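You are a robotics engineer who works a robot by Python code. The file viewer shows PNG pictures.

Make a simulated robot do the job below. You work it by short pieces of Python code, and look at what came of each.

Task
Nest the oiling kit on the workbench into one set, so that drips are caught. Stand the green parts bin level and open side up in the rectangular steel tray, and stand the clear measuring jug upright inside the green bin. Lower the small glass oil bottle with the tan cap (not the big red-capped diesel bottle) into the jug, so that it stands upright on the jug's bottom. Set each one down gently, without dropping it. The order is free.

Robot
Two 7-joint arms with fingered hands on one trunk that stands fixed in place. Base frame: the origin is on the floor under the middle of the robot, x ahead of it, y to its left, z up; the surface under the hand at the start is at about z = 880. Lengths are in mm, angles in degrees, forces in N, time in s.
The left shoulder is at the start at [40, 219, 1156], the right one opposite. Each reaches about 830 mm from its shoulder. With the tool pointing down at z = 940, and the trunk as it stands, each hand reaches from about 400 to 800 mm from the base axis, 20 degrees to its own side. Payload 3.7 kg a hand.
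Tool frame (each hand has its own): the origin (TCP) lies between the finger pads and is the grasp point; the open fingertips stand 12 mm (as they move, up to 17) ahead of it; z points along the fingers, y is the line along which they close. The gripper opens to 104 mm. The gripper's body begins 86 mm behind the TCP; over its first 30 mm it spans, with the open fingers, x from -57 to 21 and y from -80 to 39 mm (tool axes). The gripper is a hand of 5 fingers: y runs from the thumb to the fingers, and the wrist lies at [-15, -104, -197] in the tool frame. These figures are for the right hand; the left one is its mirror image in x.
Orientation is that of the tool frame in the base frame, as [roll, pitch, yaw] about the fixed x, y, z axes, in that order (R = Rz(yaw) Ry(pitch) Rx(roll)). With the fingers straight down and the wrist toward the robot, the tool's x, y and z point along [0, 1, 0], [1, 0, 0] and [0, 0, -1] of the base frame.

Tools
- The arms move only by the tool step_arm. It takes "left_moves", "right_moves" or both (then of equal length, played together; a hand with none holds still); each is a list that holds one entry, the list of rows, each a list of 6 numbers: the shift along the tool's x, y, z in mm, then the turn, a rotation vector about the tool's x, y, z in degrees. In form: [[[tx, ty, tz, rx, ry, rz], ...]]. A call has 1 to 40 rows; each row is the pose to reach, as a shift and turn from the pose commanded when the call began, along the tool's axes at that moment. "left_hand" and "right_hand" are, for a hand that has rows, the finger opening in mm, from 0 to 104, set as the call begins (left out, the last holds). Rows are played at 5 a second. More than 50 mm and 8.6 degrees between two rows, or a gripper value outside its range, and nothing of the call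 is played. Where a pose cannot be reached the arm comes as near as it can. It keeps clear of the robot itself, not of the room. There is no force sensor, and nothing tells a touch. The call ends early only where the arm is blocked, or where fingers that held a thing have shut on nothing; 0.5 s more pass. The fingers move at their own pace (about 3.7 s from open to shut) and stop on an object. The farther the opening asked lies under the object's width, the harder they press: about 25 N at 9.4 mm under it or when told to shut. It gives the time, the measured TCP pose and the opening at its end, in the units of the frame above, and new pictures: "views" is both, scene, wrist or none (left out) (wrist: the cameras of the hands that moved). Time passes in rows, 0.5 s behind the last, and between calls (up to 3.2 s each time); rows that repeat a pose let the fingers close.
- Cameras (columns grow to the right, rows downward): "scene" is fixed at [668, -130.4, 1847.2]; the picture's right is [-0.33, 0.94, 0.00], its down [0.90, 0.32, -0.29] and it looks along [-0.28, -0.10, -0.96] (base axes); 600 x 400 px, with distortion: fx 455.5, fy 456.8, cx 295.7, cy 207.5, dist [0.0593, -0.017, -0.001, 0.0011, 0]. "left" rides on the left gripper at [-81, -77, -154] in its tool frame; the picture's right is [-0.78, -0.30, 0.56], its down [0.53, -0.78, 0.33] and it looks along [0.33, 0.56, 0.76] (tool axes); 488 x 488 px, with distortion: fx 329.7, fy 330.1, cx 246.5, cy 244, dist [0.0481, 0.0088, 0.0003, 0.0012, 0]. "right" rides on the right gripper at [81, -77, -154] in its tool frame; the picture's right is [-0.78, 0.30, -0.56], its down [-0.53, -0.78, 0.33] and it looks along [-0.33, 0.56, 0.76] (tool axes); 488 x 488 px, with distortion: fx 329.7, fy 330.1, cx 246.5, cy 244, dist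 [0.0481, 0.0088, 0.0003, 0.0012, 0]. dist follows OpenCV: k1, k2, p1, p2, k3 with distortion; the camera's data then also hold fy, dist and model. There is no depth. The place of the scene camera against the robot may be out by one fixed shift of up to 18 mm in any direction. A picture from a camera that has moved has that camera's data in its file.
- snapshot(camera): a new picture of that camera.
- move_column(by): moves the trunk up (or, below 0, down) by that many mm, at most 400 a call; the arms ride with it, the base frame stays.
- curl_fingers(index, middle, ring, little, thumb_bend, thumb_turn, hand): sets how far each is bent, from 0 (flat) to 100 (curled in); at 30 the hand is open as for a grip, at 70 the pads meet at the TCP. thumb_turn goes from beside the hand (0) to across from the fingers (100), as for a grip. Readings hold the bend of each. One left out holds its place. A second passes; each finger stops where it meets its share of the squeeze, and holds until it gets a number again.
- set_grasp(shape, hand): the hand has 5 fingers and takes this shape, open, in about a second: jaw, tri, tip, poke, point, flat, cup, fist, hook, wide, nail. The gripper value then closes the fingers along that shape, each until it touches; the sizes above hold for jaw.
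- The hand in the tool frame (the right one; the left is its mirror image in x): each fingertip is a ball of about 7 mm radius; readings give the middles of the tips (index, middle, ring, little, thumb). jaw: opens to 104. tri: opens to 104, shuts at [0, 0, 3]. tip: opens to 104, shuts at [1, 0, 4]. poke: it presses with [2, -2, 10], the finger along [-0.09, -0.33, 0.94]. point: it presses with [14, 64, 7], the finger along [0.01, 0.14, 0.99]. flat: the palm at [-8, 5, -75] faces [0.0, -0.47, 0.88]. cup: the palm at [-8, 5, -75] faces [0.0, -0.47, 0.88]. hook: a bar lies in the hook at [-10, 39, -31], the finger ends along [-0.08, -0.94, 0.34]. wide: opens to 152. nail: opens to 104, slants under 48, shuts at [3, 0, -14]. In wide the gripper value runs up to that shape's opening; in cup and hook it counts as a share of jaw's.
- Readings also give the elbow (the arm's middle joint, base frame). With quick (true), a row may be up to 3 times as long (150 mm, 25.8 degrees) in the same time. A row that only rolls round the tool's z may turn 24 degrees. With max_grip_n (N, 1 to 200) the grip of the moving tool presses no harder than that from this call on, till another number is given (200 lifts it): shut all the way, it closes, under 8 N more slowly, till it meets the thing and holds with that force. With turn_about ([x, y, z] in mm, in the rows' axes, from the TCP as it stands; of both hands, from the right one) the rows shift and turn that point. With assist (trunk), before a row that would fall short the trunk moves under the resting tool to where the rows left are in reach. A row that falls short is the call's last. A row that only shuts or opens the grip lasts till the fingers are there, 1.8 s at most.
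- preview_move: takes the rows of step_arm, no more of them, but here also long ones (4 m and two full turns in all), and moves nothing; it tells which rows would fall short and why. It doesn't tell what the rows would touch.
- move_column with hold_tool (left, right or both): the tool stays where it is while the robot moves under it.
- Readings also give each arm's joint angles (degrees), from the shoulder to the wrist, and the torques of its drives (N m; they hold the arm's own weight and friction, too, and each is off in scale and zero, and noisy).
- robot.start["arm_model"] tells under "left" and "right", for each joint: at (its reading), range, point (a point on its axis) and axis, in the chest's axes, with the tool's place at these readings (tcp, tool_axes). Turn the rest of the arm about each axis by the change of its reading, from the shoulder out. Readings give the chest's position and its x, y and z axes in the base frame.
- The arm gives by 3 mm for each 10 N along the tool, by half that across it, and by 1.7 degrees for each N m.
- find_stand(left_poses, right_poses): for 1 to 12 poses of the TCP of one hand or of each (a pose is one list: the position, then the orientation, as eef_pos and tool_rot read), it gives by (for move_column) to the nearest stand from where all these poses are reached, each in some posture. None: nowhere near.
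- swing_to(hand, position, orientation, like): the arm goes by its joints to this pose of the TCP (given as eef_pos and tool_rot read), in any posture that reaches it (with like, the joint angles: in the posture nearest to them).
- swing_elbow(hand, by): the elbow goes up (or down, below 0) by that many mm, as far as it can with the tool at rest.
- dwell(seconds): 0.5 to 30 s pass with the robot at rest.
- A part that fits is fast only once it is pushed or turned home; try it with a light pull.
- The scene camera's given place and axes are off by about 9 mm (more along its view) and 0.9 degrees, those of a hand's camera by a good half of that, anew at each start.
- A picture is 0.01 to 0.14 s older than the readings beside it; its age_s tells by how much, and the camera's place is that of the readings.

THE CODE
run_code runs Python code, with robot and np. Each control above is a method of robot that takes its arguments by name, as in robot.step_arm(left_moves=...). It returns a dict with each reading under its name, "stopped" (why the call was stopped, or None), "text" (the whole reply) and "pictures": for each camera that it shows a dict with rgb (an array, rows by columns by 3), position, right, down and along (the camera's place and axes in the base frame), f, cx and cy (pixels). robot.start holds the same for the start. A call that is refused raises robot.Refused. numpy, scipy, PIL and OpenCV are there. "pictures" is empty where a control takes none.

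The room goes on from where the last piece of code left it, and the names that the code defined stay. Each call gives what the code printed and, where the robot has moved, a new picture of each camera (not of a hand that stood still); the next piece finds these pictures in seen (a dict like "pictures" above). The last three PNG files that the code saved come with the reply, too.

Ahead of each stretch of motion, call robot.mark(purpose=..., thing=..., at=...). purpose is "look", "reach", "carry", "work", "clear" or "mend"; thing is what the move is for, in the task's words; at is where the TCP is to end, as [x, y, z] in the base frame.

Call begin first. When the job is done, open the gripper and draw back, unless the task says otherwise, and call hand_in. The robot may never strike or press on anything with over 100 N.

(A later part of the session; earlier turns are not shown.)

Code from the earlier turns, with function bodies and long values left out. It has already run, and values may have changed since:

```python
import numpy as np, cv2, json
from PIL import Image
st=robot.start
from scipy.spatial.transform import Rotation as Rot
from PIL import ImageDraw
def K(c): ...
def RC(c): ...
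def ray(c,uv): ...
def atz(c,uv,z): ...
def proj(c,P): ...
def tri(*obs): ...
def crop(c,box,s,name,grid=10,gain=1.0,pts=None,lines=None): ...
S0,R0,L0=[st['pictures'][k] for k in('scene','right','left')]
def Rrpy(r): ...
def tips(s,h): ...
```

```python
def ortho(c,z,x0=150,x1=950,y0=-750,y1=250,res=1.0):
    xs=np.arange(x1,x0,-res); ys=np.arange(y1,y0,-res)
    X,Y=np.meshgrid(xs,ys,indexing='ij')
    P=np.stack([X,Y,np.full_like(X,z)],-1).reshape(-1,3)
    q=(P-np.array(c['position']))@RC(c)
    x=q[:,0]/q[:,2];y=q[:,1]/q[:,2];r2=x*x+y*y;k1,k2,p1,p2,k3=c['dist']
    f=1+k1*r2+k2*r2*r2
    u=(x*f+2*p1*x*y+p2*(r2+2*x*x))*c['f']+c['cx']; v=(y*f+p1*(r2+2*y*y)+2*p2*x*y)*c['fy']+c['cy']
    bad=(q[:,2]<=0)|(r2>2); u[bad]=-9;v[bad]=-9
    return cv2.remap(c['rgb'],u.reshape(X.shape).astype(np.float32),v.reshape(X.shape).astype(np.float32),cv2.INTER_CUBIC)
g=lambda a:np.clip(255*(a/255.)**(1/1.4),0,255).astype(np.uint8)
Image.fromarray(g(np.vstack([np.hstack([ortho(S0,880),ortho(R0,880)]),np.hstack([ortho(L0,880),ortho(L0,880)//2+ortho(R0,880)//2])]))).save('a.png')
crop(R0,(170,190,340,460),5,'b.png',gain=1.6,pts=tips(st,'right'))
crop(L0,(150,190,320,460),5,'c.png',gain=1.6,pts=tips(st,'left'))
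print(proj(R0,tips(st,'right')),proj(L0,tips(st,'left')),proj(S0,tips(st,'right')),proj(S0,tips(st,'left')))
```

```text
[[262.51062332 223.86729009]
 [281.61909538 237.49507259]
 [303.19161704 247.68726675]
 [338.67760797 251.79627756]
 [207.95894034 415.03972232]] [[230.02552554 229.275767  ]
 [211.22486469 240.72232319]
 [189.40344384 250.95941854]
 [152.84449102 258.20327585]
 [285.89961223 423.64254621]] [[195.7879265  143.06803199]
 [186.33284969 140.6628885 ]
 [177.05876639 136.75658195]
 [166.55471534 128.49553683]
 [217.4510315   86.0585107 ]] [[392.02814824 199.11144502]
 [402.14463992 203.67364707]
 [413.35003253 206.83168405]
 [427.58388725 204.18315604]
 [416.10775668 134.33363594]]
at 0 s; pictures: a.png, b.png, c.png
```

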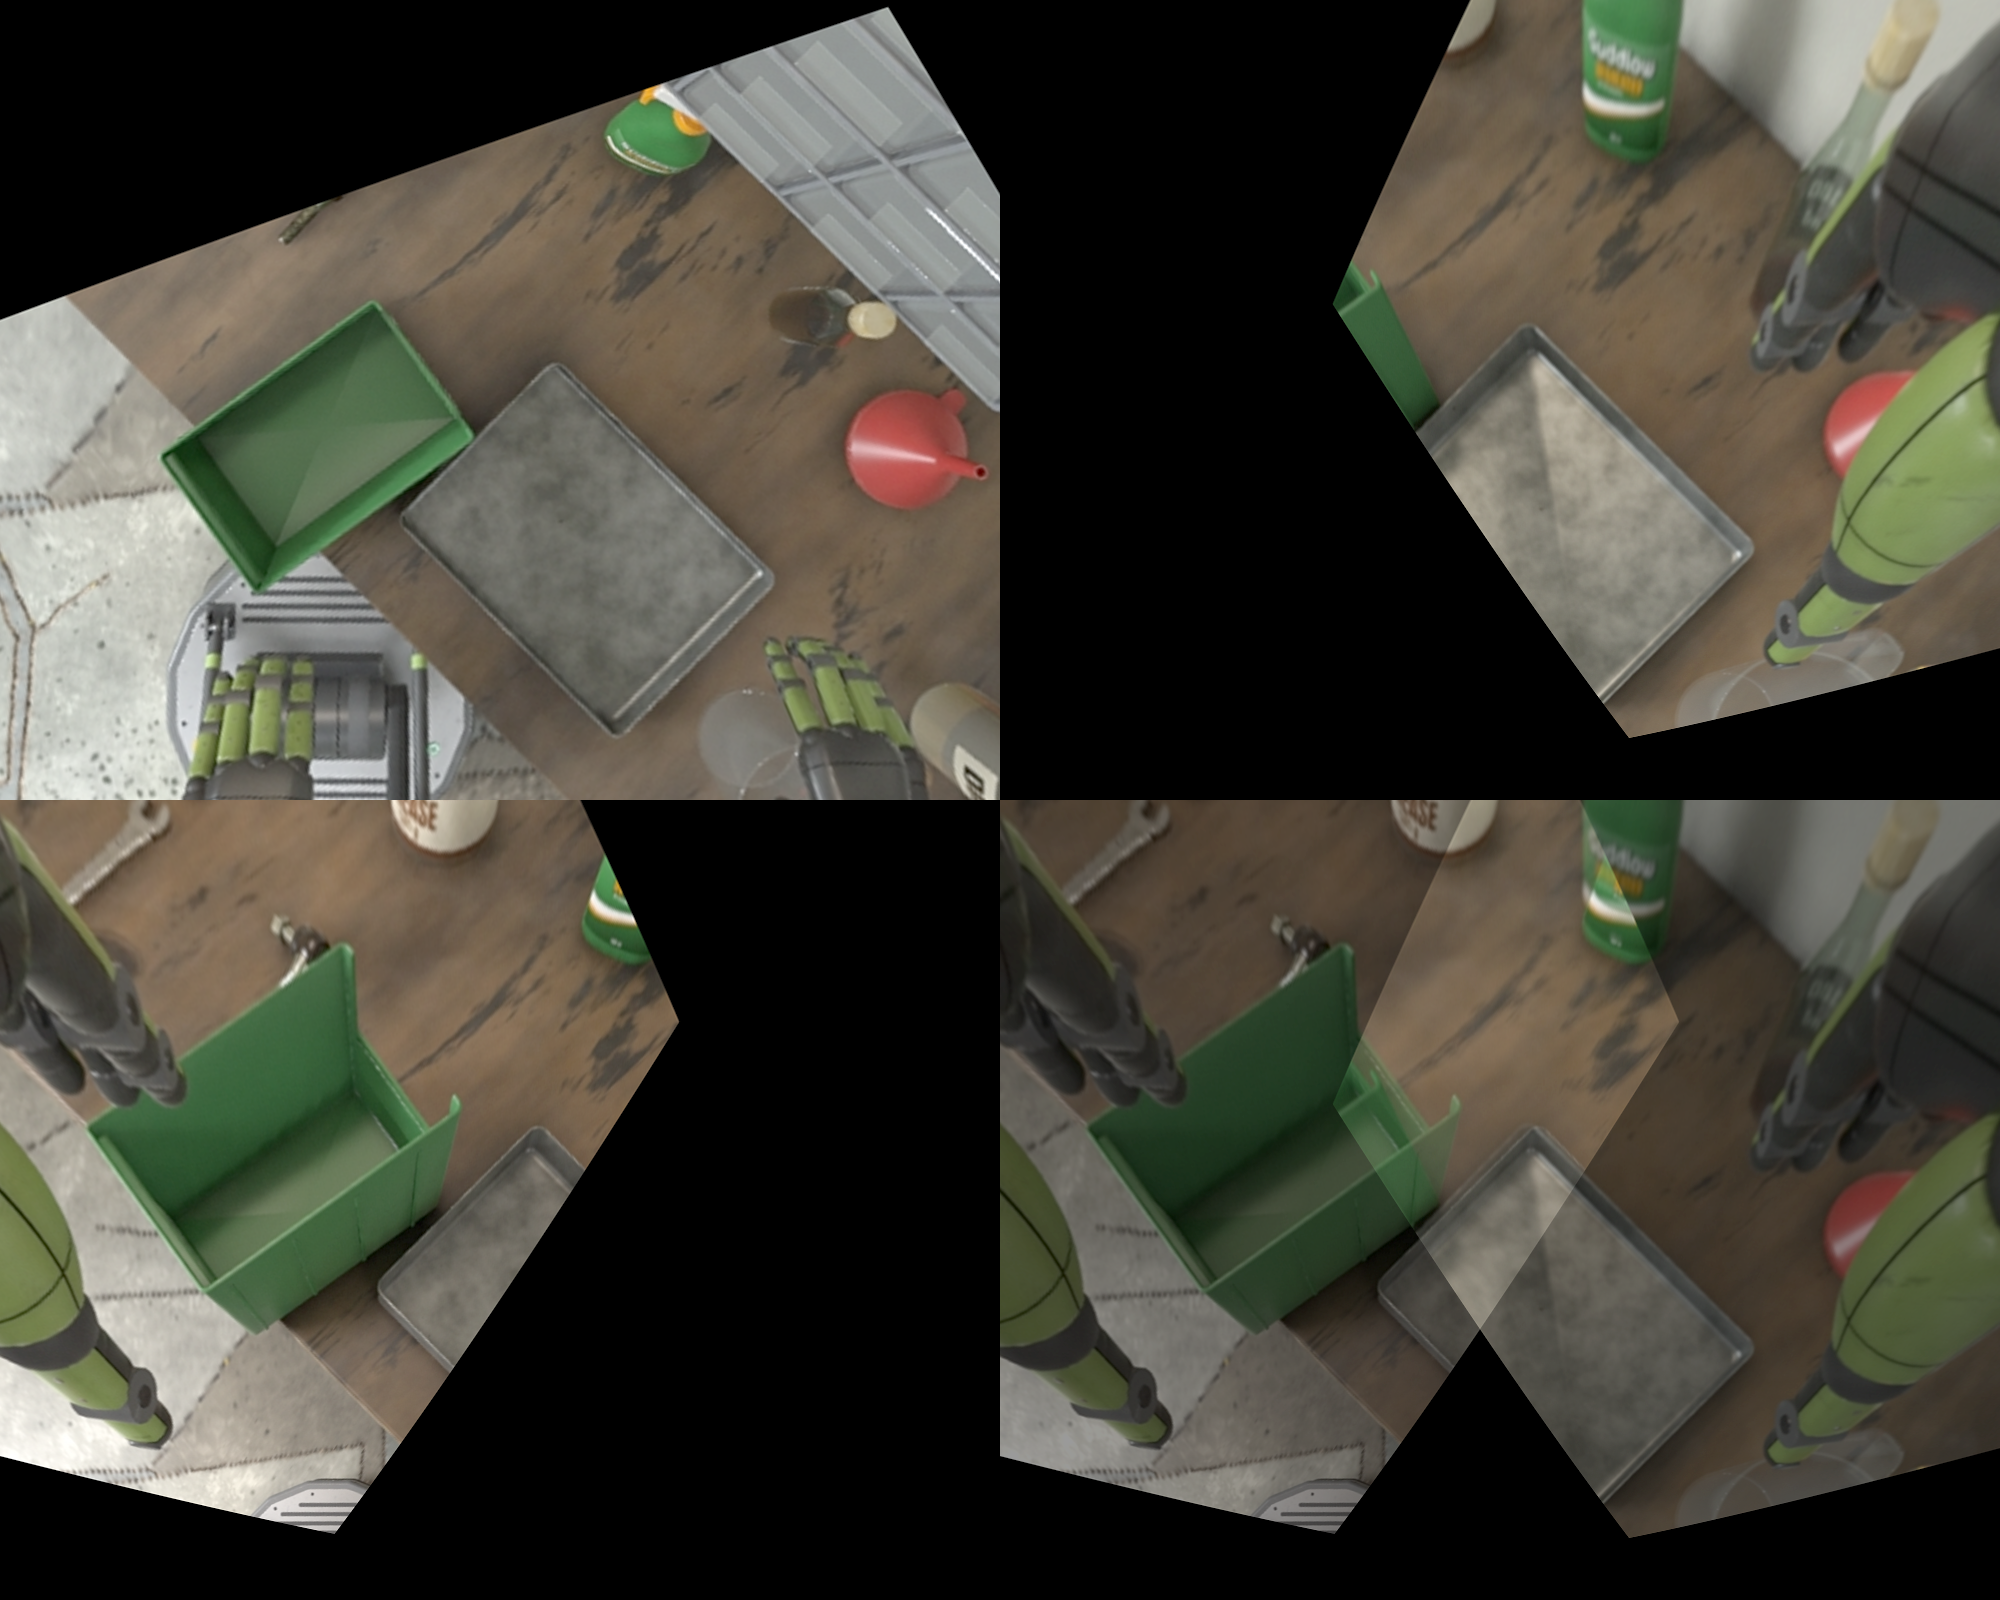

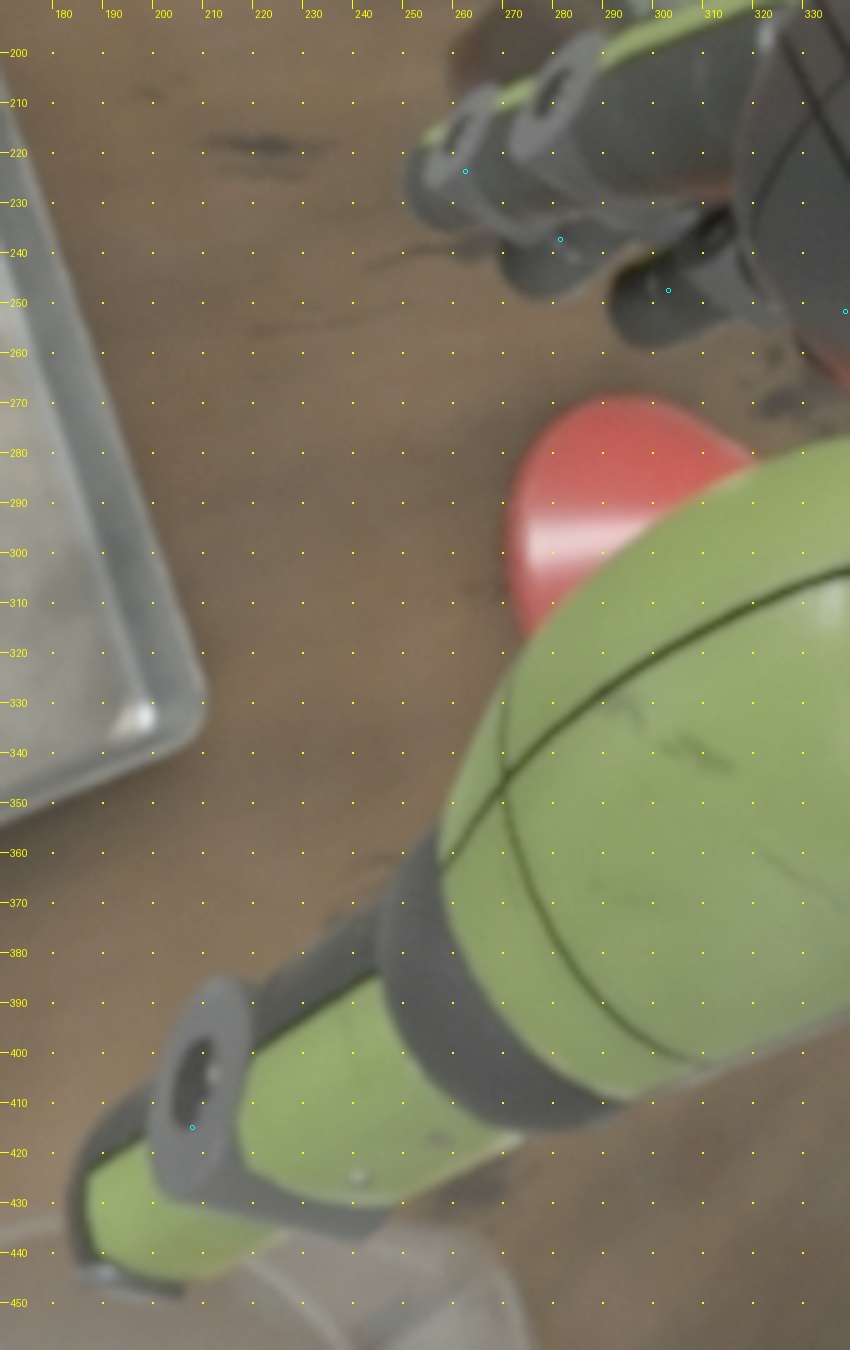

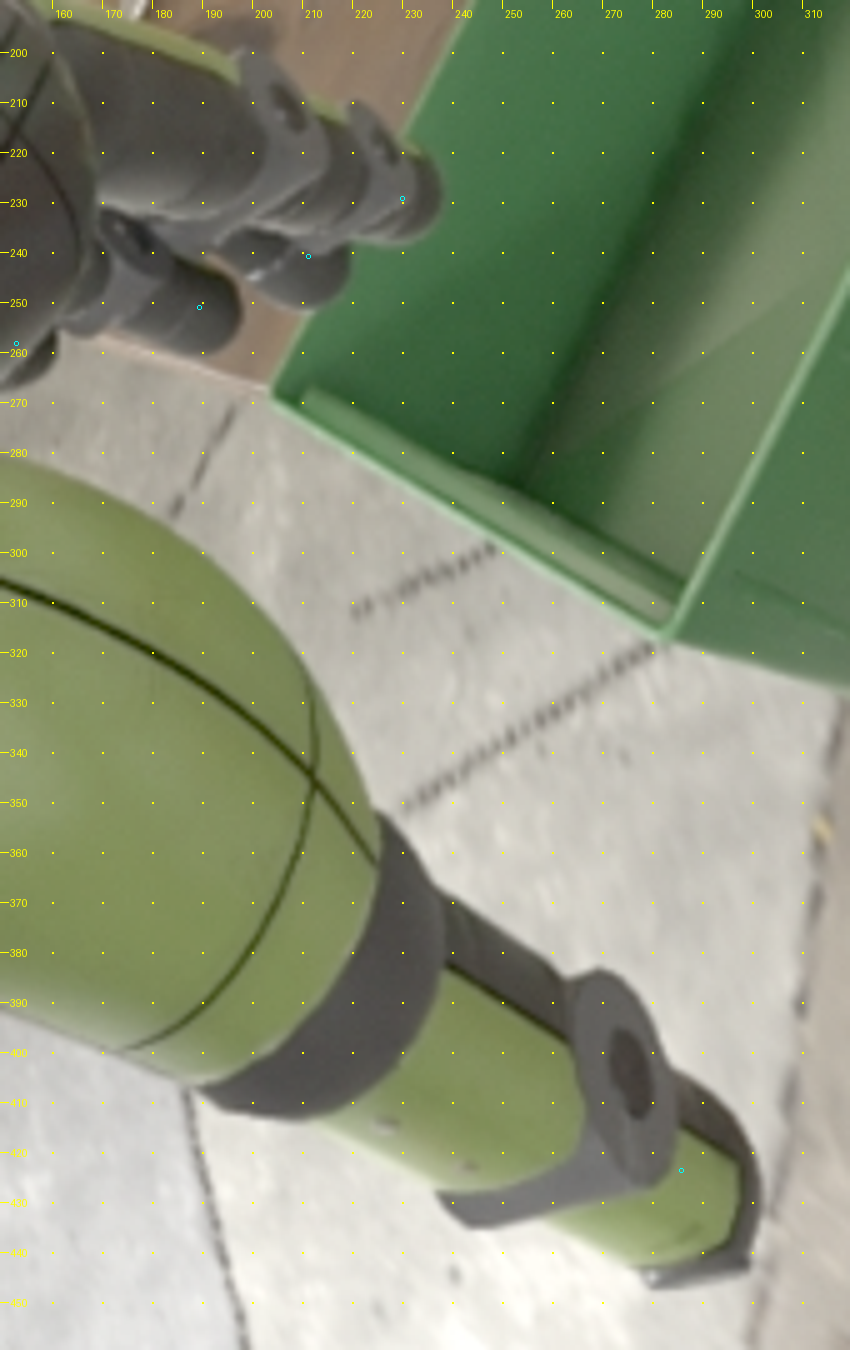

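```python
from scipy.optimize import least_squares
CORR={'scene':np.zeros(6),'left':np.zeros(6),'right':np.zeros(6)}
def fix(c,name,corr=None):
    v=(corr or CORR)[name]; d=dict(c); R=RC(c)
    U,_,Vt=np.linalg.svd(R);R=U@Vt
    Rn=R@Rot.from_rotvec(np.radians(v[3:])).as_matrix()
    d['position']=np.array(c['position'])+R@v[:3]; d['right'],d['down'],d['along']=Rn.T
    return d
def hp(a):
    a=cv2.cvtColor(a,cv2.COLOR_RGB2GRAY).astype(np.float32); a=np.log(a+8)
    return cv2.GaussianBlur(a,(0,0),1.5)-cv2.GaussianBlur(a,(0,0),12)
def match(cA,cB,XY,z=880,off=(0,0),w=26,s=14):
    x,y=XY
    a=hp(ortho(cA,z,x-80,x+80,y-80,y+80)); b=hp(ortho(cB,z,x+off[0]-80,x+off[0]+80,y+off[1]-80,y+off[1]+80))
    r=cv2.matchTemplate(b[80-w-s:80+w+s+1,80-w-s:80+w+s+1],a[80-w:80+w+1,80-w:80+w+1],cv2.TM_CCOEFF_NORMED)
    r2=cv2.resize(r,None,fx=5,fy=5,interpolation=cv2.INTER_CUBIC)
    i,j=np.unravel_index(r2.argmax(),r2.shape); i=(i-2)/5-s;j=(j-2)/5-s
    return proj(cA,[x,y,z])[0],proj(cB,[x+off[0]-i,y+off[1]-j,z])[0],r.max(),(off[0]-i,off[1]-j)
RAW={'S0':(S0,'scene'),'R0':(R0,'right'),'L0':(L0,'left')}
TR=[] # (kind, {pic:uv})
for (u,v) in [(635,265),(590,195),(510,225),(440,275),(700,270),(725,398),(675,315),(670,205),(545,190),(840,600),(385,605),(350,560),(790,430)]:
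    XY=(950-v,250-u); o={}
    for k,c,off in(('R0',R0,(22,20)),('L0',L0,(25,18))):
        a,b,sc,d=match(S0,c,XY,off=off,s=20)
        print(XY,k,round(sc,2),np.round(d,1))
        if sc>0.75 and 10<b[0]<478 and 10<b[1]<478: o['S0']=a;o[k]=b
    if o: TR.append(('table',o))
```

```text
(685, -385) R0 0.99 [10.4 18.4]
(685, -385) L0 0.83 [10.6 25.4]
(755, -340) R0 0.96 [ 9.4 18.2]
(755, -340) L0 0.97 [10.4 23.2]
(725, -260) R0 0.99 [ 8.6 17.6]
(725, -260) L0 0.99 [10.6 22.6]
(675, -190) R0 0.98 [ 7.6 17.6]
(675, -190) L0 0.93 [15.4 17.4]
(680, -450) R0 0.97 [10.4 19.4]
(680, -450) L0 0.31 [ 4.6 10.4]
(552, -475) R0 0.99 [10.6 20.6]
(552, -475) L0 0.0 [39.6 20.8]
(635, -425) R0 0.95 [10.2 19.4]
(635, -425) L0 0.31 [22.6 11.4]
(745, -420) R0 0.96 [10.6 18.4]
(745, -420) L0 0.4 [ 7.6 27.6]
(760, -295) R0 0.98 [ 9.4 17.4]
(760, -295) L0 0.99 [10.6 22.4]
(350, -590) R0 0.35 [26.4 37.2]
(350, -590) L0 0.0 [45.4 38.4]
(345, -135) R0 0.0 [42.4 40.4]
(345, -135) L0 0.41 [13.4 21.6]
(390, -100) R0 0.0 [42.4 40.4]
(390, -100) L0 0.62 [33.6 38.4]
(520, -540) R0 0.93 [11.4 21.4]
(520, -540) L0 0.0 [45.4 38.4]
at 0 s; pictures: none, as the robot has not moved
```

```python
TR=[t for t in TR]
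TR[3][1].pop('L0',None); TR[0][1].pop('L0',None)
NAMED={'B1':{'S0':(397,227),'L0':(283,317.5)},'B2':{'S0':(423.8,302.5),'L0':(203.3,269)},'B3':{'S0':(278.6,260),'L0':(374.5,136),'R0':(51,25)},'B4':{'S0':(302,340.3),'L0':(279,124.3)},
'T1':{'S0':(323.3,238),'L0':(386,257.5)},'T2':{'S0':(230,280.5),'L0':(429.5,109.5),'R0':(138,120)},'T3':{'S0':(177,158.5),'R0':(209.5,335.5)},'cap':{'S0':(82.5,249.5),'R0':(347.5,153)},'spot':{'S0':(255,212),'R0':(70,219.6)}}
KN=[] # known 3D points (pic,P,uv,sigma)
tr_,tl_=tips(st,'right'),tips(st,'left')
for i,uv in [(0,(258.7,226.5)),(1,(277.7,240.5)),(2,(299.7,250.5)),(4,(199.8,426))]: KN.append(('R0',tr_[i],uv,1.5))
for i,uv in [(0,(229,229)),(1,(210.7,242.3)),(2,(189,251.5)),(3,(152,258)),(4,(284.5,424))]: KN.append(('L0',tl_[i],uv,1.5))
KN+= [('S0',tr_[0],(189.7,132.8),1),('S0',tr_[4],(212,74.5),1),('S0',tr_[1],(180.5,130.7),1.5),('S0',tl_[0],(386,190.5),1.5)]
def bundle(verbose=True):
    global CORR,ZT,PT
    tracks=TR+[('free',o) for o in NAMED.values()]
    P0=[tri(*[(fix(*RAW[k]),uv) for k,uv in o.items()])[0] for _,o in tracks]
    x0=np.concatenate([CORR['scene'],CORR['left'],CORR['right'],[880],np.ravel(P0)])
    def res(x):
        corr={'scene':x[:6],'left':x[6:12],'right':x[12:18]}; C={k:fix(c,n,corr) for k,(c,n) in RAW.items()}
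        P=x[19:].reshape(-1,3)
        r=[x[:6]/[10,10,13,.6,.6,.6],x[6:12]/[3,3,4,.35,.35,.35],x[12:18]/[3,3,4,.35,.35,.35],[(x[18]-880)/5]]
        for k in C:
            idx=[i for i,(_,o) in enumerate(tracks) if k in o]
            if idx:
                sg=np.array([0.4 if tracks[i][0]=='table' else 0.8 for i in idx])[:,None]
                r.append(((proj(C[k],P[idx])-np.array([tracks[i][1][k] for i in idx]))/sg).ravel())
        r.append((P[:len(TR),2]-x[18])/0.3)
        for k,p,uv,s in KN: r.append((proj(C[k],p)[0]-uv)/s)
        return np.concatenate(r)
    s=least_squares(res,x0,loss='soft_l1',f_scale=1.5); x=s.x
    CORR={'scene':x[:6],'left':x[6:12],'right':x[12:18]}; ZT=x[18]
    PT=dict(zip(NAMED,x[19:].reshape(-1,3)[len(TR):]))
    print({k:v.round(2) for k,v in CORR.items()},ZT,np.sqrt(np.mean(s.fun**2)),np.abs(s.fun).max())
    if verbose:
        for k,v in PT.items(): print(k,v.round(1))
bundle()
S,R,L=fix(S0,'scene'),fix(R0,'right'),fix(L0,'left')
print('T4',atz(S,(266,121),PT['T1'][2]))
print('bin bottom', atz(L,(325,328),ZT),atz(L,(393.5,189),ZT))
print('edge',atz(S,(256,30),ZT),atz(S,(333,178),ZT),atz(S,(425,349),ZT),atz(L,(334,311),ZT))
print('back edge',atz(R,(233,0),ZT),atz(R,(298,166),ZT))
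print('bottle base',[atz(S,p,ZT+3).round() for p in [(129.5,264),(118,277),(127,271)]])
print('funnel',[atz(S,p,ZT+2).round() for p in [(98,191.5),(125.5,190),(70.5,193)]],[atz(S,(72.5,171.3),z).round() for z in(980,1000,1020)])
print('jug base',[atz(S,p,ZT+2).round() for p in [(235.3,104),(214,123),(215,85),(214.5,104)]])
```

```text
{'scene': array([ 0.91,  1.57, -1.9 , -1.12,  0.64, -0.16]), 'left': array([-0.37,  0.17, -1.17,  0.2 ,  0.27, -0.22]), 'right': array([ 4.49, -2.12,  4.11,  0.07, -0.43,  0.18])} 877.7101383545452 0.4187333890372434 1.8731312929636206
B1 [ 410.7   -5.6 1002. ]
B2 [ 529.6   79.  1003.4]
B3 [ 547.1 -195.6 1003.4]
B4 [ 666.8 -110.1 1004. ]
T1 [ 454.7 -130.4  897.8]
T2 [ 606.  -282.4  907.3]
T3 [ 395.9 -492.7  905.1]
cap [ 650.1 -522.2 1049.1]
spot [ 446.  -291.1  879.9]
T4 [ 240.88318482 -341.51413034  897.82273552]
bin bottom [415.80372603  -9.42592196 877.71013835] [ 547.77371862 -189.93443551  877.71013835]
edge [  11.78441929 -454.41660434  877.71013835] [ 312.14207169 -154.55795564  877.71013835] [597.39670973 134.9176309  877.71013835] [431.02186498 -31.93702183 877.71013835]
back edge [1069.0707262  -274.59698918  877.71013835] [ 787.36934253 -550.09983962  877.71013835]
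bottle base [array([ 641., -499.,  881.]), array([ 674., -510.,  881.]), array([ 657., -498.,  881.])]
funnel [array([ 519., -633.,  880.]), array([ 495., -578.,  880.]), array([ 542., -686.,  880.])] [array([ 513., -646.,  980.]), array([ 517., -634., 1000.]), array([ 520., -622., 1020.])]
jug base [array([ 217., -429.,  880.]), array([ 279., -457.,  880.]), array([ 187., -492.,  880.]), array([ 233., -474.,  880.])]
at 0 s; pictures: none, as the robot has not moved
```

```python
crop(R0,(400,0,488,130),7,'a.png',gain=1.0)
crop(S0,(0,150,170,400),5,'b.png',gain=1.0)
def plane(c,a,b):
    n=np.cross(ray(c,a),ray(c,b)); n/=np.linalg.norm(n); return n,n@c['position']
n,d=plane(R,(434,0),(482,92))
for uv in [(55,193),(90,297),(125,399)]:
    r=ray(S,uv); t=(d-n@S['position'])/(n@r); P=S['position']+t*r; print(P.round(),(P[0]-P[1])/2**.5)
def circ(cx,cy,z,r,n=60):
    a=np.linspace(0,2*np.pi,n); return np.stack([cx+r*np.cos(a),cy+r*np.sin(a),np.full(n,z)],1)
rimS=[(194,94.5),(200,95),(207,94.6),(214,93),(220,90),(225,85.7),(229,80)]
rimR=[(108,488),(119,475),(135,458),(146,449.5),(158,442.5),(170,437),(181,434),(220,442),(232,451),(242,463),(249,477),(252,486)]
baseS=[(235.3,104),(214,123),(215,85),(225,119.5),(232,112),(232,94),(204,121),(205,87.5)]
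baseR=[(63,487),(75,468),(90,451),(110,436),(143,435),(160,447),(168,467),(168.5,486)]
def rj(x):
    cx,cy,z,r,rb=x
    o=[np.hypot(*(atz(c,p,z)[:2]-[cx,cy]))-r for c,ps in((S,rimS),(R,rimR)) for p in ps]
    o+=[.5*(np.hypot(*(atz(c,p,ZT+3)[:2]-[cx,cy]))-rb) for c,ps in((S,baseS),(R,baseR)) for p in ps]
    return o
s=least_squares(rj,[233,-474,1020,55,46]);print(s.x.round(1),s.fun.round(1))
J=s.x
print('spout',atz(S,(234.5,55),J[2]),'handle',[atz(R,p,J[2]-10).round() for p in[(268,440),(277,467),(242,460),(262,487)]])
print('diesel',atz(S,(133,83),ZT),[atz(S,(84,3),z).round() for z in (1120,1160,1200)])
crop(S0,(165,30,265,130),10,'c.png',gain=1.4,lines=[circ(J[0],J[1],J[2],J[3]),circ(J[0],J[1],ZT+3,J[4])])
```

```text
[ 592. -521. 1203.] 787.0914768885548
[ 710. -408. 1201.] 790.3223007009492
[ 812. -307. 1199.] 790.8350786345743
[ 233.1 -475.  1023.6   59.5   48.9] [ 0.4 -0.3 -0.3  0.4  0.7  0.5  0.2  0.1 -0.5 -0.2 -0.3 -0.5 -0.3 -0.2
 -0.7 -0.2  0.3  0.4  0.3  0.3  0.3 -0.1 -0.2 -0.7 -0.4  0.3 -0.5  0.8
  0.2 -0.   0.5 -0.3  0.   0.  -0.1]
spout [ 181.1449784  -426.0402259  1023.64338976] handle [array([ 307., -530., 1014.]), array([ 292., -545., 1014.]), array([ 287., -511., 1014.]), array([ 277., -535., 1014.])]
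diesel [ 248.1707364  -674.92398306  877.71013835] [array([ 235., -690., 1120.]), array([ 258., -659., 1160.]), array([ 282., -629., 1200.])]
at 0 s; pictures: a.png, b.png, c.png
```

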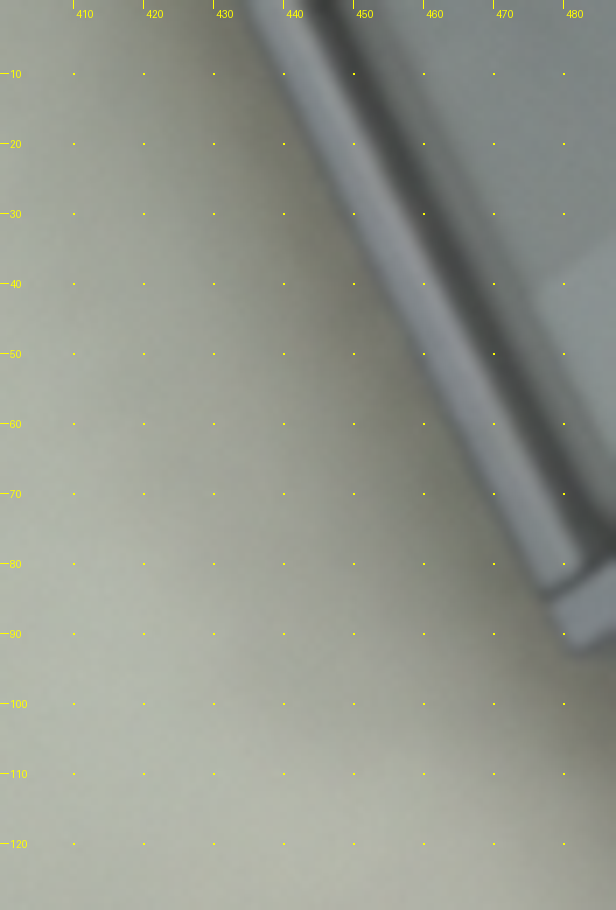

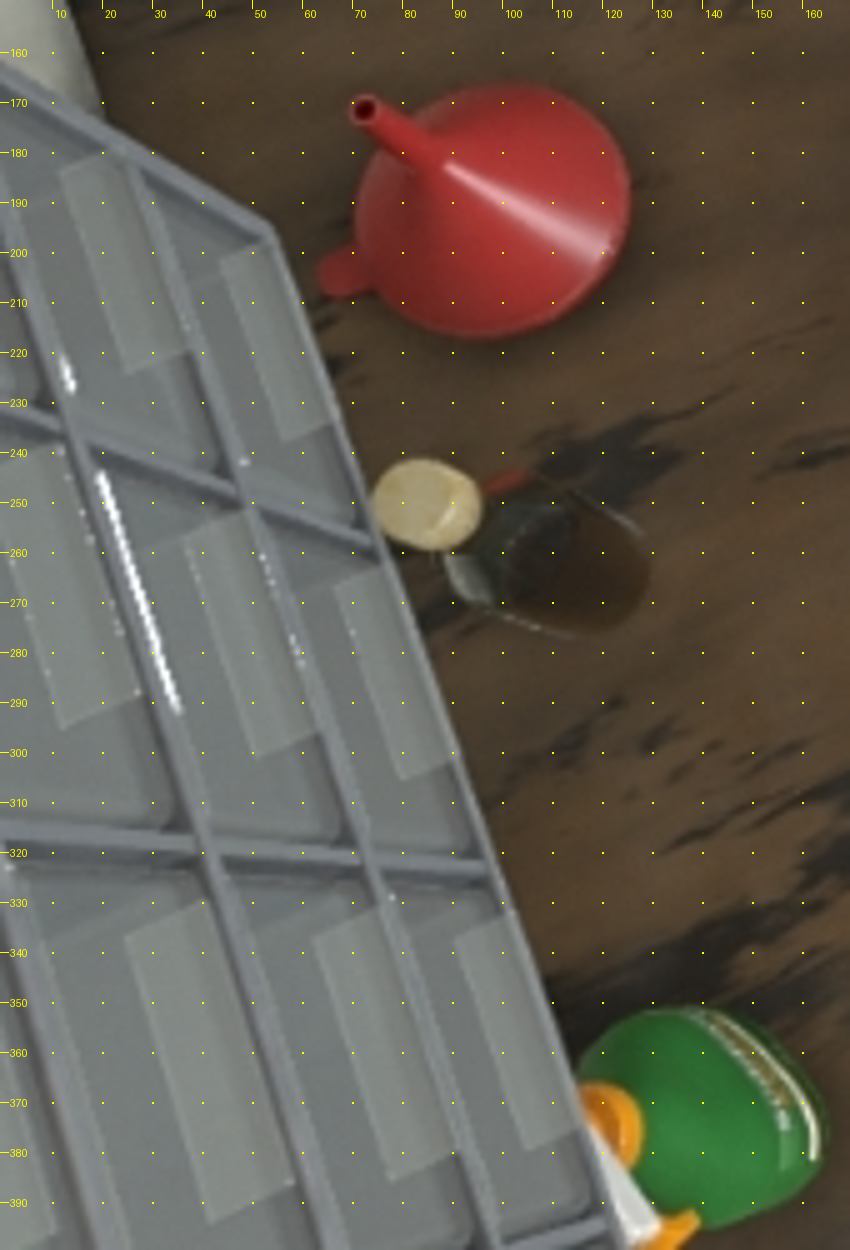

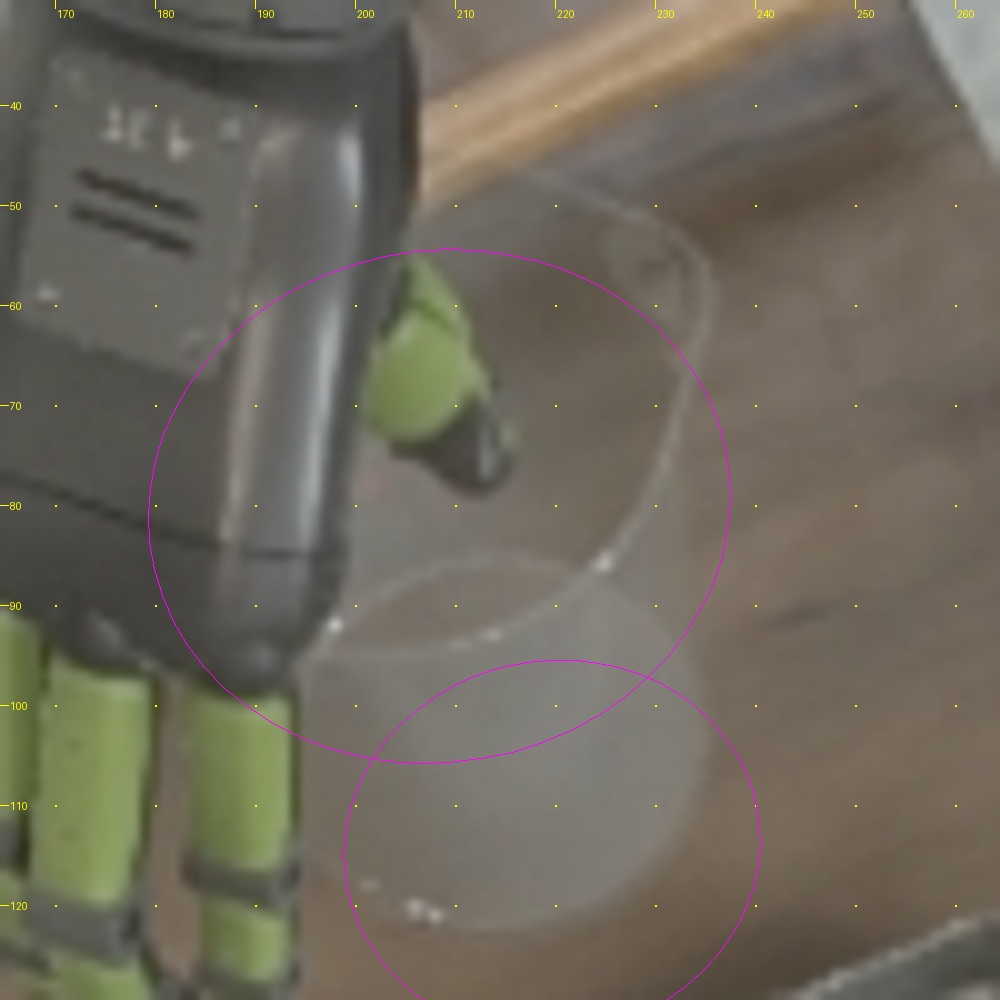

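```python
from scipy.spatial.transform import Slerp
from scipy.interpolate import PchipInterpolator, CubicSpline
RD=np.array([[0,1,0],[1,0,0],[0,0,-1.]]).T
def ori(head,tilt=0,lean=0):
    # head: heading of tool y; tilt>0 lowers the wrist; lean: about tool y
    return Rot.from_euler('z',head,degrees=True).as_matrix()@RD@Rot.from_euler('y',lean,degrees=True).as_matrix()@Rot.from_euler('x',-tilt,degrees=True).as_matrix()
print(ori(0,18)@[-15,-104,-197])
CMD={h:(np.array(st[h+'_eef_pos'],float),Rrpy(st[h+'_tool_rot'])) for h in('left','right')}
def rows_of(h,poses):
    p0,R0_=CMD[h]
    return [[float(v) for v in np.r_[R0_.T@(p-p0),Rot.from_matrix(R0_.T@Rm).as_rotvec(degrees=True)]] for p,Rm in poses]
def P6(w): return (np.array(w[:3],float),ori(*w[3:]))
def prev(h,ws):
    r=robot.preview_move(**{h+'_moves':[rows_of(h,[P6(w) for w in ws])]}); print(r['text']); return r
AM=st['arm_model']; last=st
def fk(h,q,s=None):
    s=s or last
    m=AM[h]; Rm=np.eye(3);t=np.zeros(3);pts=[]
    for i in range(7):
        a=np.array(m['axis'][i]);a=a/np.linalg.norm(a);p=np.array(m['point'][i])
        pts.append(Rm@p+t)
        Ri=Rot.from_rotvec(a*np.radians(q[i]-m['at'][i])).as_matrix()
        t=Rm@(p-Ri@p)+t;Rm=Rm@Ri
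    C=np.array(s['chest axes']).T;c=np.array(s['chest position'])
    return C@(Rm@np.array(m['tcp'])+t)+c, C@Rm@np.array(m['tool_axes']).T, np.array(pts)@C.T+c
def ik(h,pose,q0,w=0.02):
    lo,hi=np.array(AM[h]['range']).T
    def r(q):
        p,Rm,_=fk(h,q); return np.r_[p-pose[0],3*Rot.from_matrix(Rm.T@pose[1]).as_rotvec(degrees=True),w*(q-q0)]
    s=least_squares(r,np.clip(q0,lo+1.1,hi-1.1),bounds=(lo+1,hi-1)); return s.x,np.linalg.norm(s.fun[:6])
def iks(h,ws):
    q=np.array(last[h+'_joint angles'])
    for w in ws:
        q,e=ik(h,P6(w),q); print(np.round(w),q.round(),round(e,1),'elbow',fk(h,q)[2][3].round())
W=[[470,-92,1060,35.7,18,0],[472,-91,975,35.7,18,0],[472,-91,1030,35.7,18,0],[430,-170,1035,0,18,0],[382,-251,1030,-45,18,0],[382,-251,977,-45,18,0]]
for h in('left','right'):
    iks(h,W); prev(h,W)
```

```text
[-159.78622559  -15.          155.2203663 ]
[ 470.  -92. 1060.   36.   18.    0.] [ 116.  -16. -104.   81.   74. -108.  124.] 0.0 elbow [ 312.  112. 1281.]
[472. -91. 975.  36.  18.   0.] [ 107.  -18. -111.   81.   69. -104.  131.] 0.0 elbow [ 325.  102. 1235.]
[ 472.  -91. 1030.   36.   18.    0.] [ 112.  -16. -106.   81.   72. -107.  127.] 0.0 elbow [ 318.  110. 1265.]
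[ 430 -170 1035    0   18    0] [ 115.  -14. -102.   96.   61.  -89.  114.] 0.0 elbow [ 315.  120. 1282.]
[ 382 -251 1030  -45   18    0] [ 113.   -9. -102.  101.   50.  -54.   88.] 0.0 elbow [ 328.  149. 1271.]
[ 382 -251  977  -45   18    0] [ 106.  -11. -107.  101.   41.  -55.   93.] 0.0 elbow [ 338.  141. 1237.]
every row is in reach
left fingertips at the last pose, as now bent (base frame): [[418.0, -295.0, 993.0], [431.0, -284.0, 993.0], [443.0, -272.0, 997.0], [447.0, -255.0, 1014.0], [343.0, -212.0, 958.0]]
[ 470.  -92. 1060.   36.   18.    0.] [-30. 146.  23. 125. 163.   9. -31.] 20.2 elbow [ 188. -391. 1379.]
[472. -91. 975.  36.  18.   0.] [-46. 146.  25. 125. 163.  23. -39.] 15.8 elbow [ 244. -391. 1330.]
[ 472.  -91. 1030.   36.   18.    0.] [-35. 146.  23. 125. 163.  14. -34.] 19.2 elbow [ 209. -391. 1364.]
[ 430 -170 1035    0   18    0] [-20. 146.  -0. 143. 163.  37. -18.] 60.9 elbow [ 149. -398. 1396.]
[ 382 -251 1030  -45   18    0] [ -8. 146. -23. 143. 163.  29.   5.] 130.2 elbow [  96. -404. 1409.]
[ 382 -251  977  -45   18    0] [-25. 146. -19. 143. 163.  43.   6.] 122.2 elbow [ 165. -403. 1384.]
right hand would fall short: row 5 (row 5: joint 4, 6 at its end (1 is at the shoulder); short by 72.0 mm and 34.0 degrees; another posture of the arm reaches the last pose; with assist the robot looks for a place from which the rows are in reach)
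right fingertips at the last pose, as now bent (base frame): [[425.0, -286.0, 993.0], [414.0, -298.0, 993.0], [401.0, -310.0, 996.0], [385.0, -315.0, 1014.0], [342.0, -211.0, 958.0]]
at 0 s; pictures: scene
```

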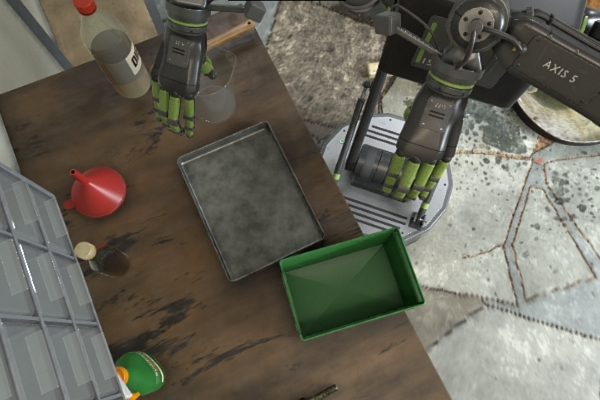

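```python
def intool(c,s,h):
    Rm=Rrpy(s[h+'_tool_rot']);p=np.array(s[h+'_eef_pos']);d=dict(c)
    d['position']=Rm.T@(c['position']-p)
    for k in('right','down','along'): d[k]=Rm.T@c[k]
    return d
def atx(c,uv,x):
    d=ray(c,uv); o=np.array(c['position']); return o+d*(x-o[0])/d[0]
Rt=intool(R,st,'right');Lt=intool(L,st,'left');St=intool(S,st,'right');Sl=intool(S,st,'left')
def mirror(c):
    d=dict(c);M=np.array([-1,1,1.])
    for k in('position','right','down','along'): d[k]=c[k]*M
    return d
print('idx DIP',tri((Rt,(262,216)),(St,(194,127.5))),'PIP',tri((Rt,(280,208)),(St,(194.3,117))))
for x in(8,10,12): print('thumb IP',atx(Rt,(208,406),x).round(),atx(Lt,(276,404),-x).round())
for x in(0,4): print('thumb MCP',atx(Rt,(280,380),x).round(),'base',atx(Rt,(385,325),x).round())
Sm=mirror(Sl)
for n,a,b in [('plate screw',(169.3,58.7),(441,128.7)),('ring front',(186,26.5),(448,86.5)),('idx knuckle',(189,96),(399,153))]:
    print(n,tri((St,a),(Sm,b)))
for hd0,hd1 in[(-88,2),(2,-88),(-78,12)]:
    W=[[240,-470,1080,hd0,0,0],[233,-475,1010,hd0,0,0],[233,-475,1170,hd0,0,0],[425,-311,1170,hd1,0,0],[425,-311,1015,hd1,0,0]]
    iks('right',W); prev('right',W)
W=[[425,-311,1100,0,0,0],[560,-432,1080,-45,18,0],[650,-522,1035,-45,18,0],[540,-412,1060,-45,18,0],[500,-380,1220,-45,18,0],[425,-311,1220,-20,18,0],[425,-311,1045,-20,18,0]]
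iks('right',W); prev('right',W)
```

```text
idx DIP (array([ 14.5,  52.4, -13.1]), [np.float64(0.6), np.float64(0.6)]) PIP (array([ 16.8,  43.5, -36.6]), [np.float64(0.4), np.float64(0.4)])
thumb IP [  8. -53. -16.] [ -8. -53. -14.]
thumb IP [ 10. -54. -20.] [-10. -54. -18.]
thumb IP [ 12. -54. -24.] [-12. -54. -22.]
thumb MCP [  0. -40. -49.] base [  0. -25. -93.]
thumb MCP [  4. -42. -55.] base [  4. -27. -96.]
plate screw (array([ -27.7,   -4.3, -110.2]), [np.float64(0.1), np.float64(0.1)])
ring front (array([ -17.5,  -55.7, -127. ]), [np.float64(0.5), np.float64(0.5)])
idx knuckle (array([ 11.5,  30.4, -77.3]), [np.float64(1.1), np.float64(1.1)])
[ 240 -470 1080  -88    0    0] [ 33. 127. -22. 137.  90. -95. 116.] 0.0 elbow [ -47. -477. 1322.]
[ 233 -475 1010  -88    0    0] [ 32. 124. -35. 142.  77. -88. 124.] 0.0 elbow [ -35. -489. 1309.]
[ 233 -475 1170  -88    0    0] [  35.  134.  -11.  126.  101. -101.  103.] 0.0 elbow [ -68. -450. 1347.]
[ 425 -311 1170    2    0    0] [ -2. 126.  23. 114. 110. -60.  36.] 0.0 elbow [  66. -473. 1347.]
[ 425 -311 1015    2    0    0] [-16. 115.  16. 127.  78. -49.  55.] 0.0 elbow [  97. -505. 1285.]
every row is in reach
right fingertips at the last pose, as now bent (base frame): [[482.0, -302.0, 1013.0], [483.0, -319.0, 1012.0], [484.0, -336.0, 1016.0], [483.0, -351.0, 1035.0], [365.0, -312.0, 1014.0]]
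[ 240 -470 1080    2    0    0] [ 75. 132. -58. 127. 113. -63.  -3.] 0.0 elbow [-151. -467. 1218.]
[ 233 -475 1010    2    0    0] [ 77. 135. -74. 131. 105. -52.  -6.] 0.0 elbow [-162. -459. 1210.]
[ 233 -475 1170    2    0    0] [ 66. 132. -38. 116. 124. -74.  -4.] 0.0 elbow [-139. -464. 1253.]
[ 425 -311 1170  -88    0    0] [ -27.  146.   42.  100.  108. -106.  126.] 0.1 elbow [ 175. -387. 1391.]
[ 425 -311 1015  -88    0    0] [-41. 144.  37. 113.  98. -91. 144.] 0.0 elbow [ 226. -398. 1343.]
every row is in reach
right fingertips at the last pose, as now bent (base frame): [[432.0, -368.0, 1013.0], [415.0, -369.0, 1012.0], [398.0, -370.0, 1016.0], [383.0, -368.0, 1035.0], [422.0, -251.0, 1014.0]]
[ 240 -470 1080  -78    0    0] [ 42. 126. -27. 139.  86. -93. 105.] 0.0 elbow [ -67. -483. 1299.]
[ 233 -475 1010  -78    0    0] [ 42. 124. -43. 143.  74. -86. 112.] 3.7 elbow [ -59. -492. 1288.]
[ 233 -475 1170  -78    0    0] [ 41. 133. -14. 128.  99. -98.  93.] 0.0 elbow [ -83. -457. 1329.]
[ 425 -311 1170   12    0    0] [ -3. 123.  23. 111. 115. -59.  22.] 0.0 elbow [  67. -482. 1335.]
[ 425 -311 1015   12    0    0] [-14. 113.  14. 125.  85. -45.  38.] 0.0 elbow [  90. -511. 1275.]
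every row is in reach
right fingertips at the last pose, as now bent (base frame): [[480.0, -292.0, 1013.0], [484.0, -309.0, 1012.0], [488.0, -325.0, 1016.0], [489.0, -340.0, 1035.0], [366.0, -322.0, 1014.0]]
[ 425 -311 1100    0    0    0] [ -2. 130.  10. 122. 102. -45.  45.] 0.0 elbow [  68. -459. 1363.]
[ 560 -432 1080  -45   18    0] [-30. 143.  14. 101.  68. -55. 104.] 0.0 elbow [ 186. -408. 1367.]
[ 650 -522 1035  -45   18    0] [-52. 143.  18.  69.  75. -40.  88.] 0.0 elbow [ 253. -408. 1298.]
[ 540 -412 1060  -45   18    0] [-30. 142.  15. 108.  64. -59. 111.] 0.0 elbow [ 185. -412. 1364.]
[ 500 -380 1220  -45   18    0] [-12. 143.  24. 105.  85. -71.  88.] 0.0 elbow [ 113. -404. 1405.]
[ 425 -311 1220  -20   18    0] [  4. 130.  27. 124.  87. -67.  74.] 0.0 elbow [  45. -459. 1366.]
[ 425 -311 1045  -20   18    0] [-19. 119.  21. 142.  48. -69. 102.] 0.0 elbow [ 109. -495. 1300.]
every row is in reach
right fingertips at the last pose, as now bent (base frame): [[479.0, -324.0, 1061.0], [474.0, -340.0, 1061.0], [467.0, -356.0, 1064.0], [455.0, -367.0, 1082.0], [372.0, -291.0, 1026.0]]
at 0 s; pictures: scene
```

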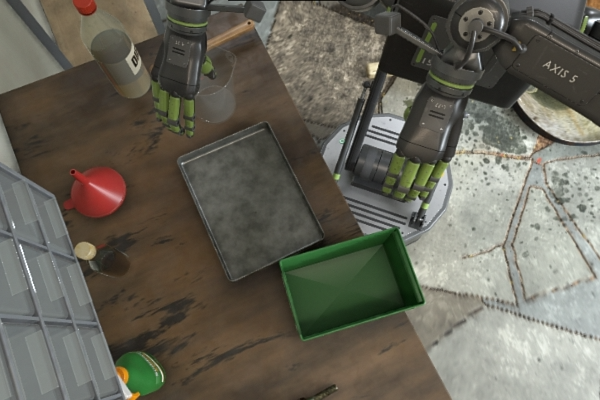

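```python
ds=lambda P:np.round([(P[0]-P[1])/2**.5,(P[0]+P[1])/2**.5,P[2]])
for uv in[(0,95),(80,65),(160,36),(256,30)]: print('bench end',atz(S,uv,ZT).round(),ds(atz(S,uv,ZT)))
for uv in[(68,66),(160,32)]:
    print('post',[(atz(S,uv,z).round(),ds(atz(S,uv,z))) for z in(850,750,650,500)])
crop(S0,(0,0,300,110),5,'a.png',gain=1.2)
W=[[260,-450,1100,3,8,0],[180,-479,1060,5,17,0],[176,-480,1003,5,17,0],[176,-480,1160,5,17,0],[300,-420,1170,45,17,0],[410,-372,1160,82,17,0],[410,-372,1008,82,17,0],[410,-372,1090,82,17,0],[480,-380,1100,20,17,0],[560,-432,1080,-45,17,0],[650,-522,1035,-45,17,0]]
iks('right',W); prev('right',W)
```

```text
bench end [ 383. -943.  878.] [ 938. -396.  878.]
bench end [ 248. -810.  878.] [ 749. -397.  878.]
bench end [ 109. -667.  878.] [ 549. -395.  878.]
bench end [  12. -454.  878.] [ 330. -313.  878.]
post [(array([ 249., -855.,  850.]), array([ 781., -429.,  850.])), (array([ 207., -928.,  750.]), array([ 802., -510.,  750.])), (array([  165., -1001.,   650.]), array([ 824., -591.,  650.])), (array([  101., -1110.,   500.]), array([ 857., -713.,  500.]))]
post [(array([  83., -687.,  850.]), array([ 544., -427.,  850.])), (array([  24., -743.,  750.]), array([ 542., -508.,  750.])), (array([ -35., -799.,  650.]), array([ 540., -590.,  650.])), (array([-123., -883.,  500.]), array([ 537., -711.,  500.]))]
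[ 260 -450 1100    3    8    0] [ 78. 132. -57. 130. 112. -58.  -0.] 0.0 elbow [-154. -467. 1207.]
[ 180 -479 1060    5   17    0] [123. 146. -76. 130. 108. -81. -19.] 0.0 elbow [-175. -414. 1024.]
[ 176 -480 1003    5   17    0] [ 161.  146.  -87.  129.   91. -114.  -19.] 17.0 elbow [ -42. -414.  918.]
[ 176 -480 1160    5   17    0] [ 151.  121.  -70.  122.  106. -114.    2.] 0.0 elbow [ -36. -502. 1030.]
[ 300 -420 1170   45   17    0] [144. 104. -95. 106. 124. -93. -26.] 0.0 elbow [   7. -533. 1106.]
[ 410 -372 1160   82   17    0] [121.  74. -99.  77. 146. -95. -66.] 0.0 elbow [ 131. -520. 1207.]
[ 410 -372 1008   82   17    0] [ 107.   81. -108.   85.  146.  -80.  -84.] 0.0 elbow [ 109. -530. 1171.]
[ 410 -372 1090   82   17    0] [ 115.   79. -103.   82.  146.  -88.  -74.] 0.0 elbow [ 116. -527. 1187.]
[ 480 -380 1100   20   17    0] [ 119.   87. -100.  109.   95.  -53.    3.] 0.0 elbow [  72. -536. 1169.]
[ 560 -432 1080  -45   17    0] [ 113.   62. -104.  101.   48.  -86.   82.] 0.0 elbow [ 194. -492. 1215.]
[ 650 -522 1035  -45   17    0] [ 103.   54. -105.   68.   49.  -63.   71.] 0.0 elbow [ 238. -466. 1197.]
right hand would fall short: row 3 (row 3: joint 2, 6 at its end (1 is at the shoulder); short by 24.0 mm and 0.0 degrees; another posture of the arm reaches the last pose; with assist the robot looks for a place from which the rows are in reach)
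right fingertips at the last pose, as now bent (base frame): [[693.0, -557.0, 1051.0], [682.0, -570.0, 1050.0], [669.0, -581.0, 1054.0], [653.0, -586.0, 1071.0], [609.0, -482.0, 1017.0]]
at 0 s; pictures: scene, a.png
```

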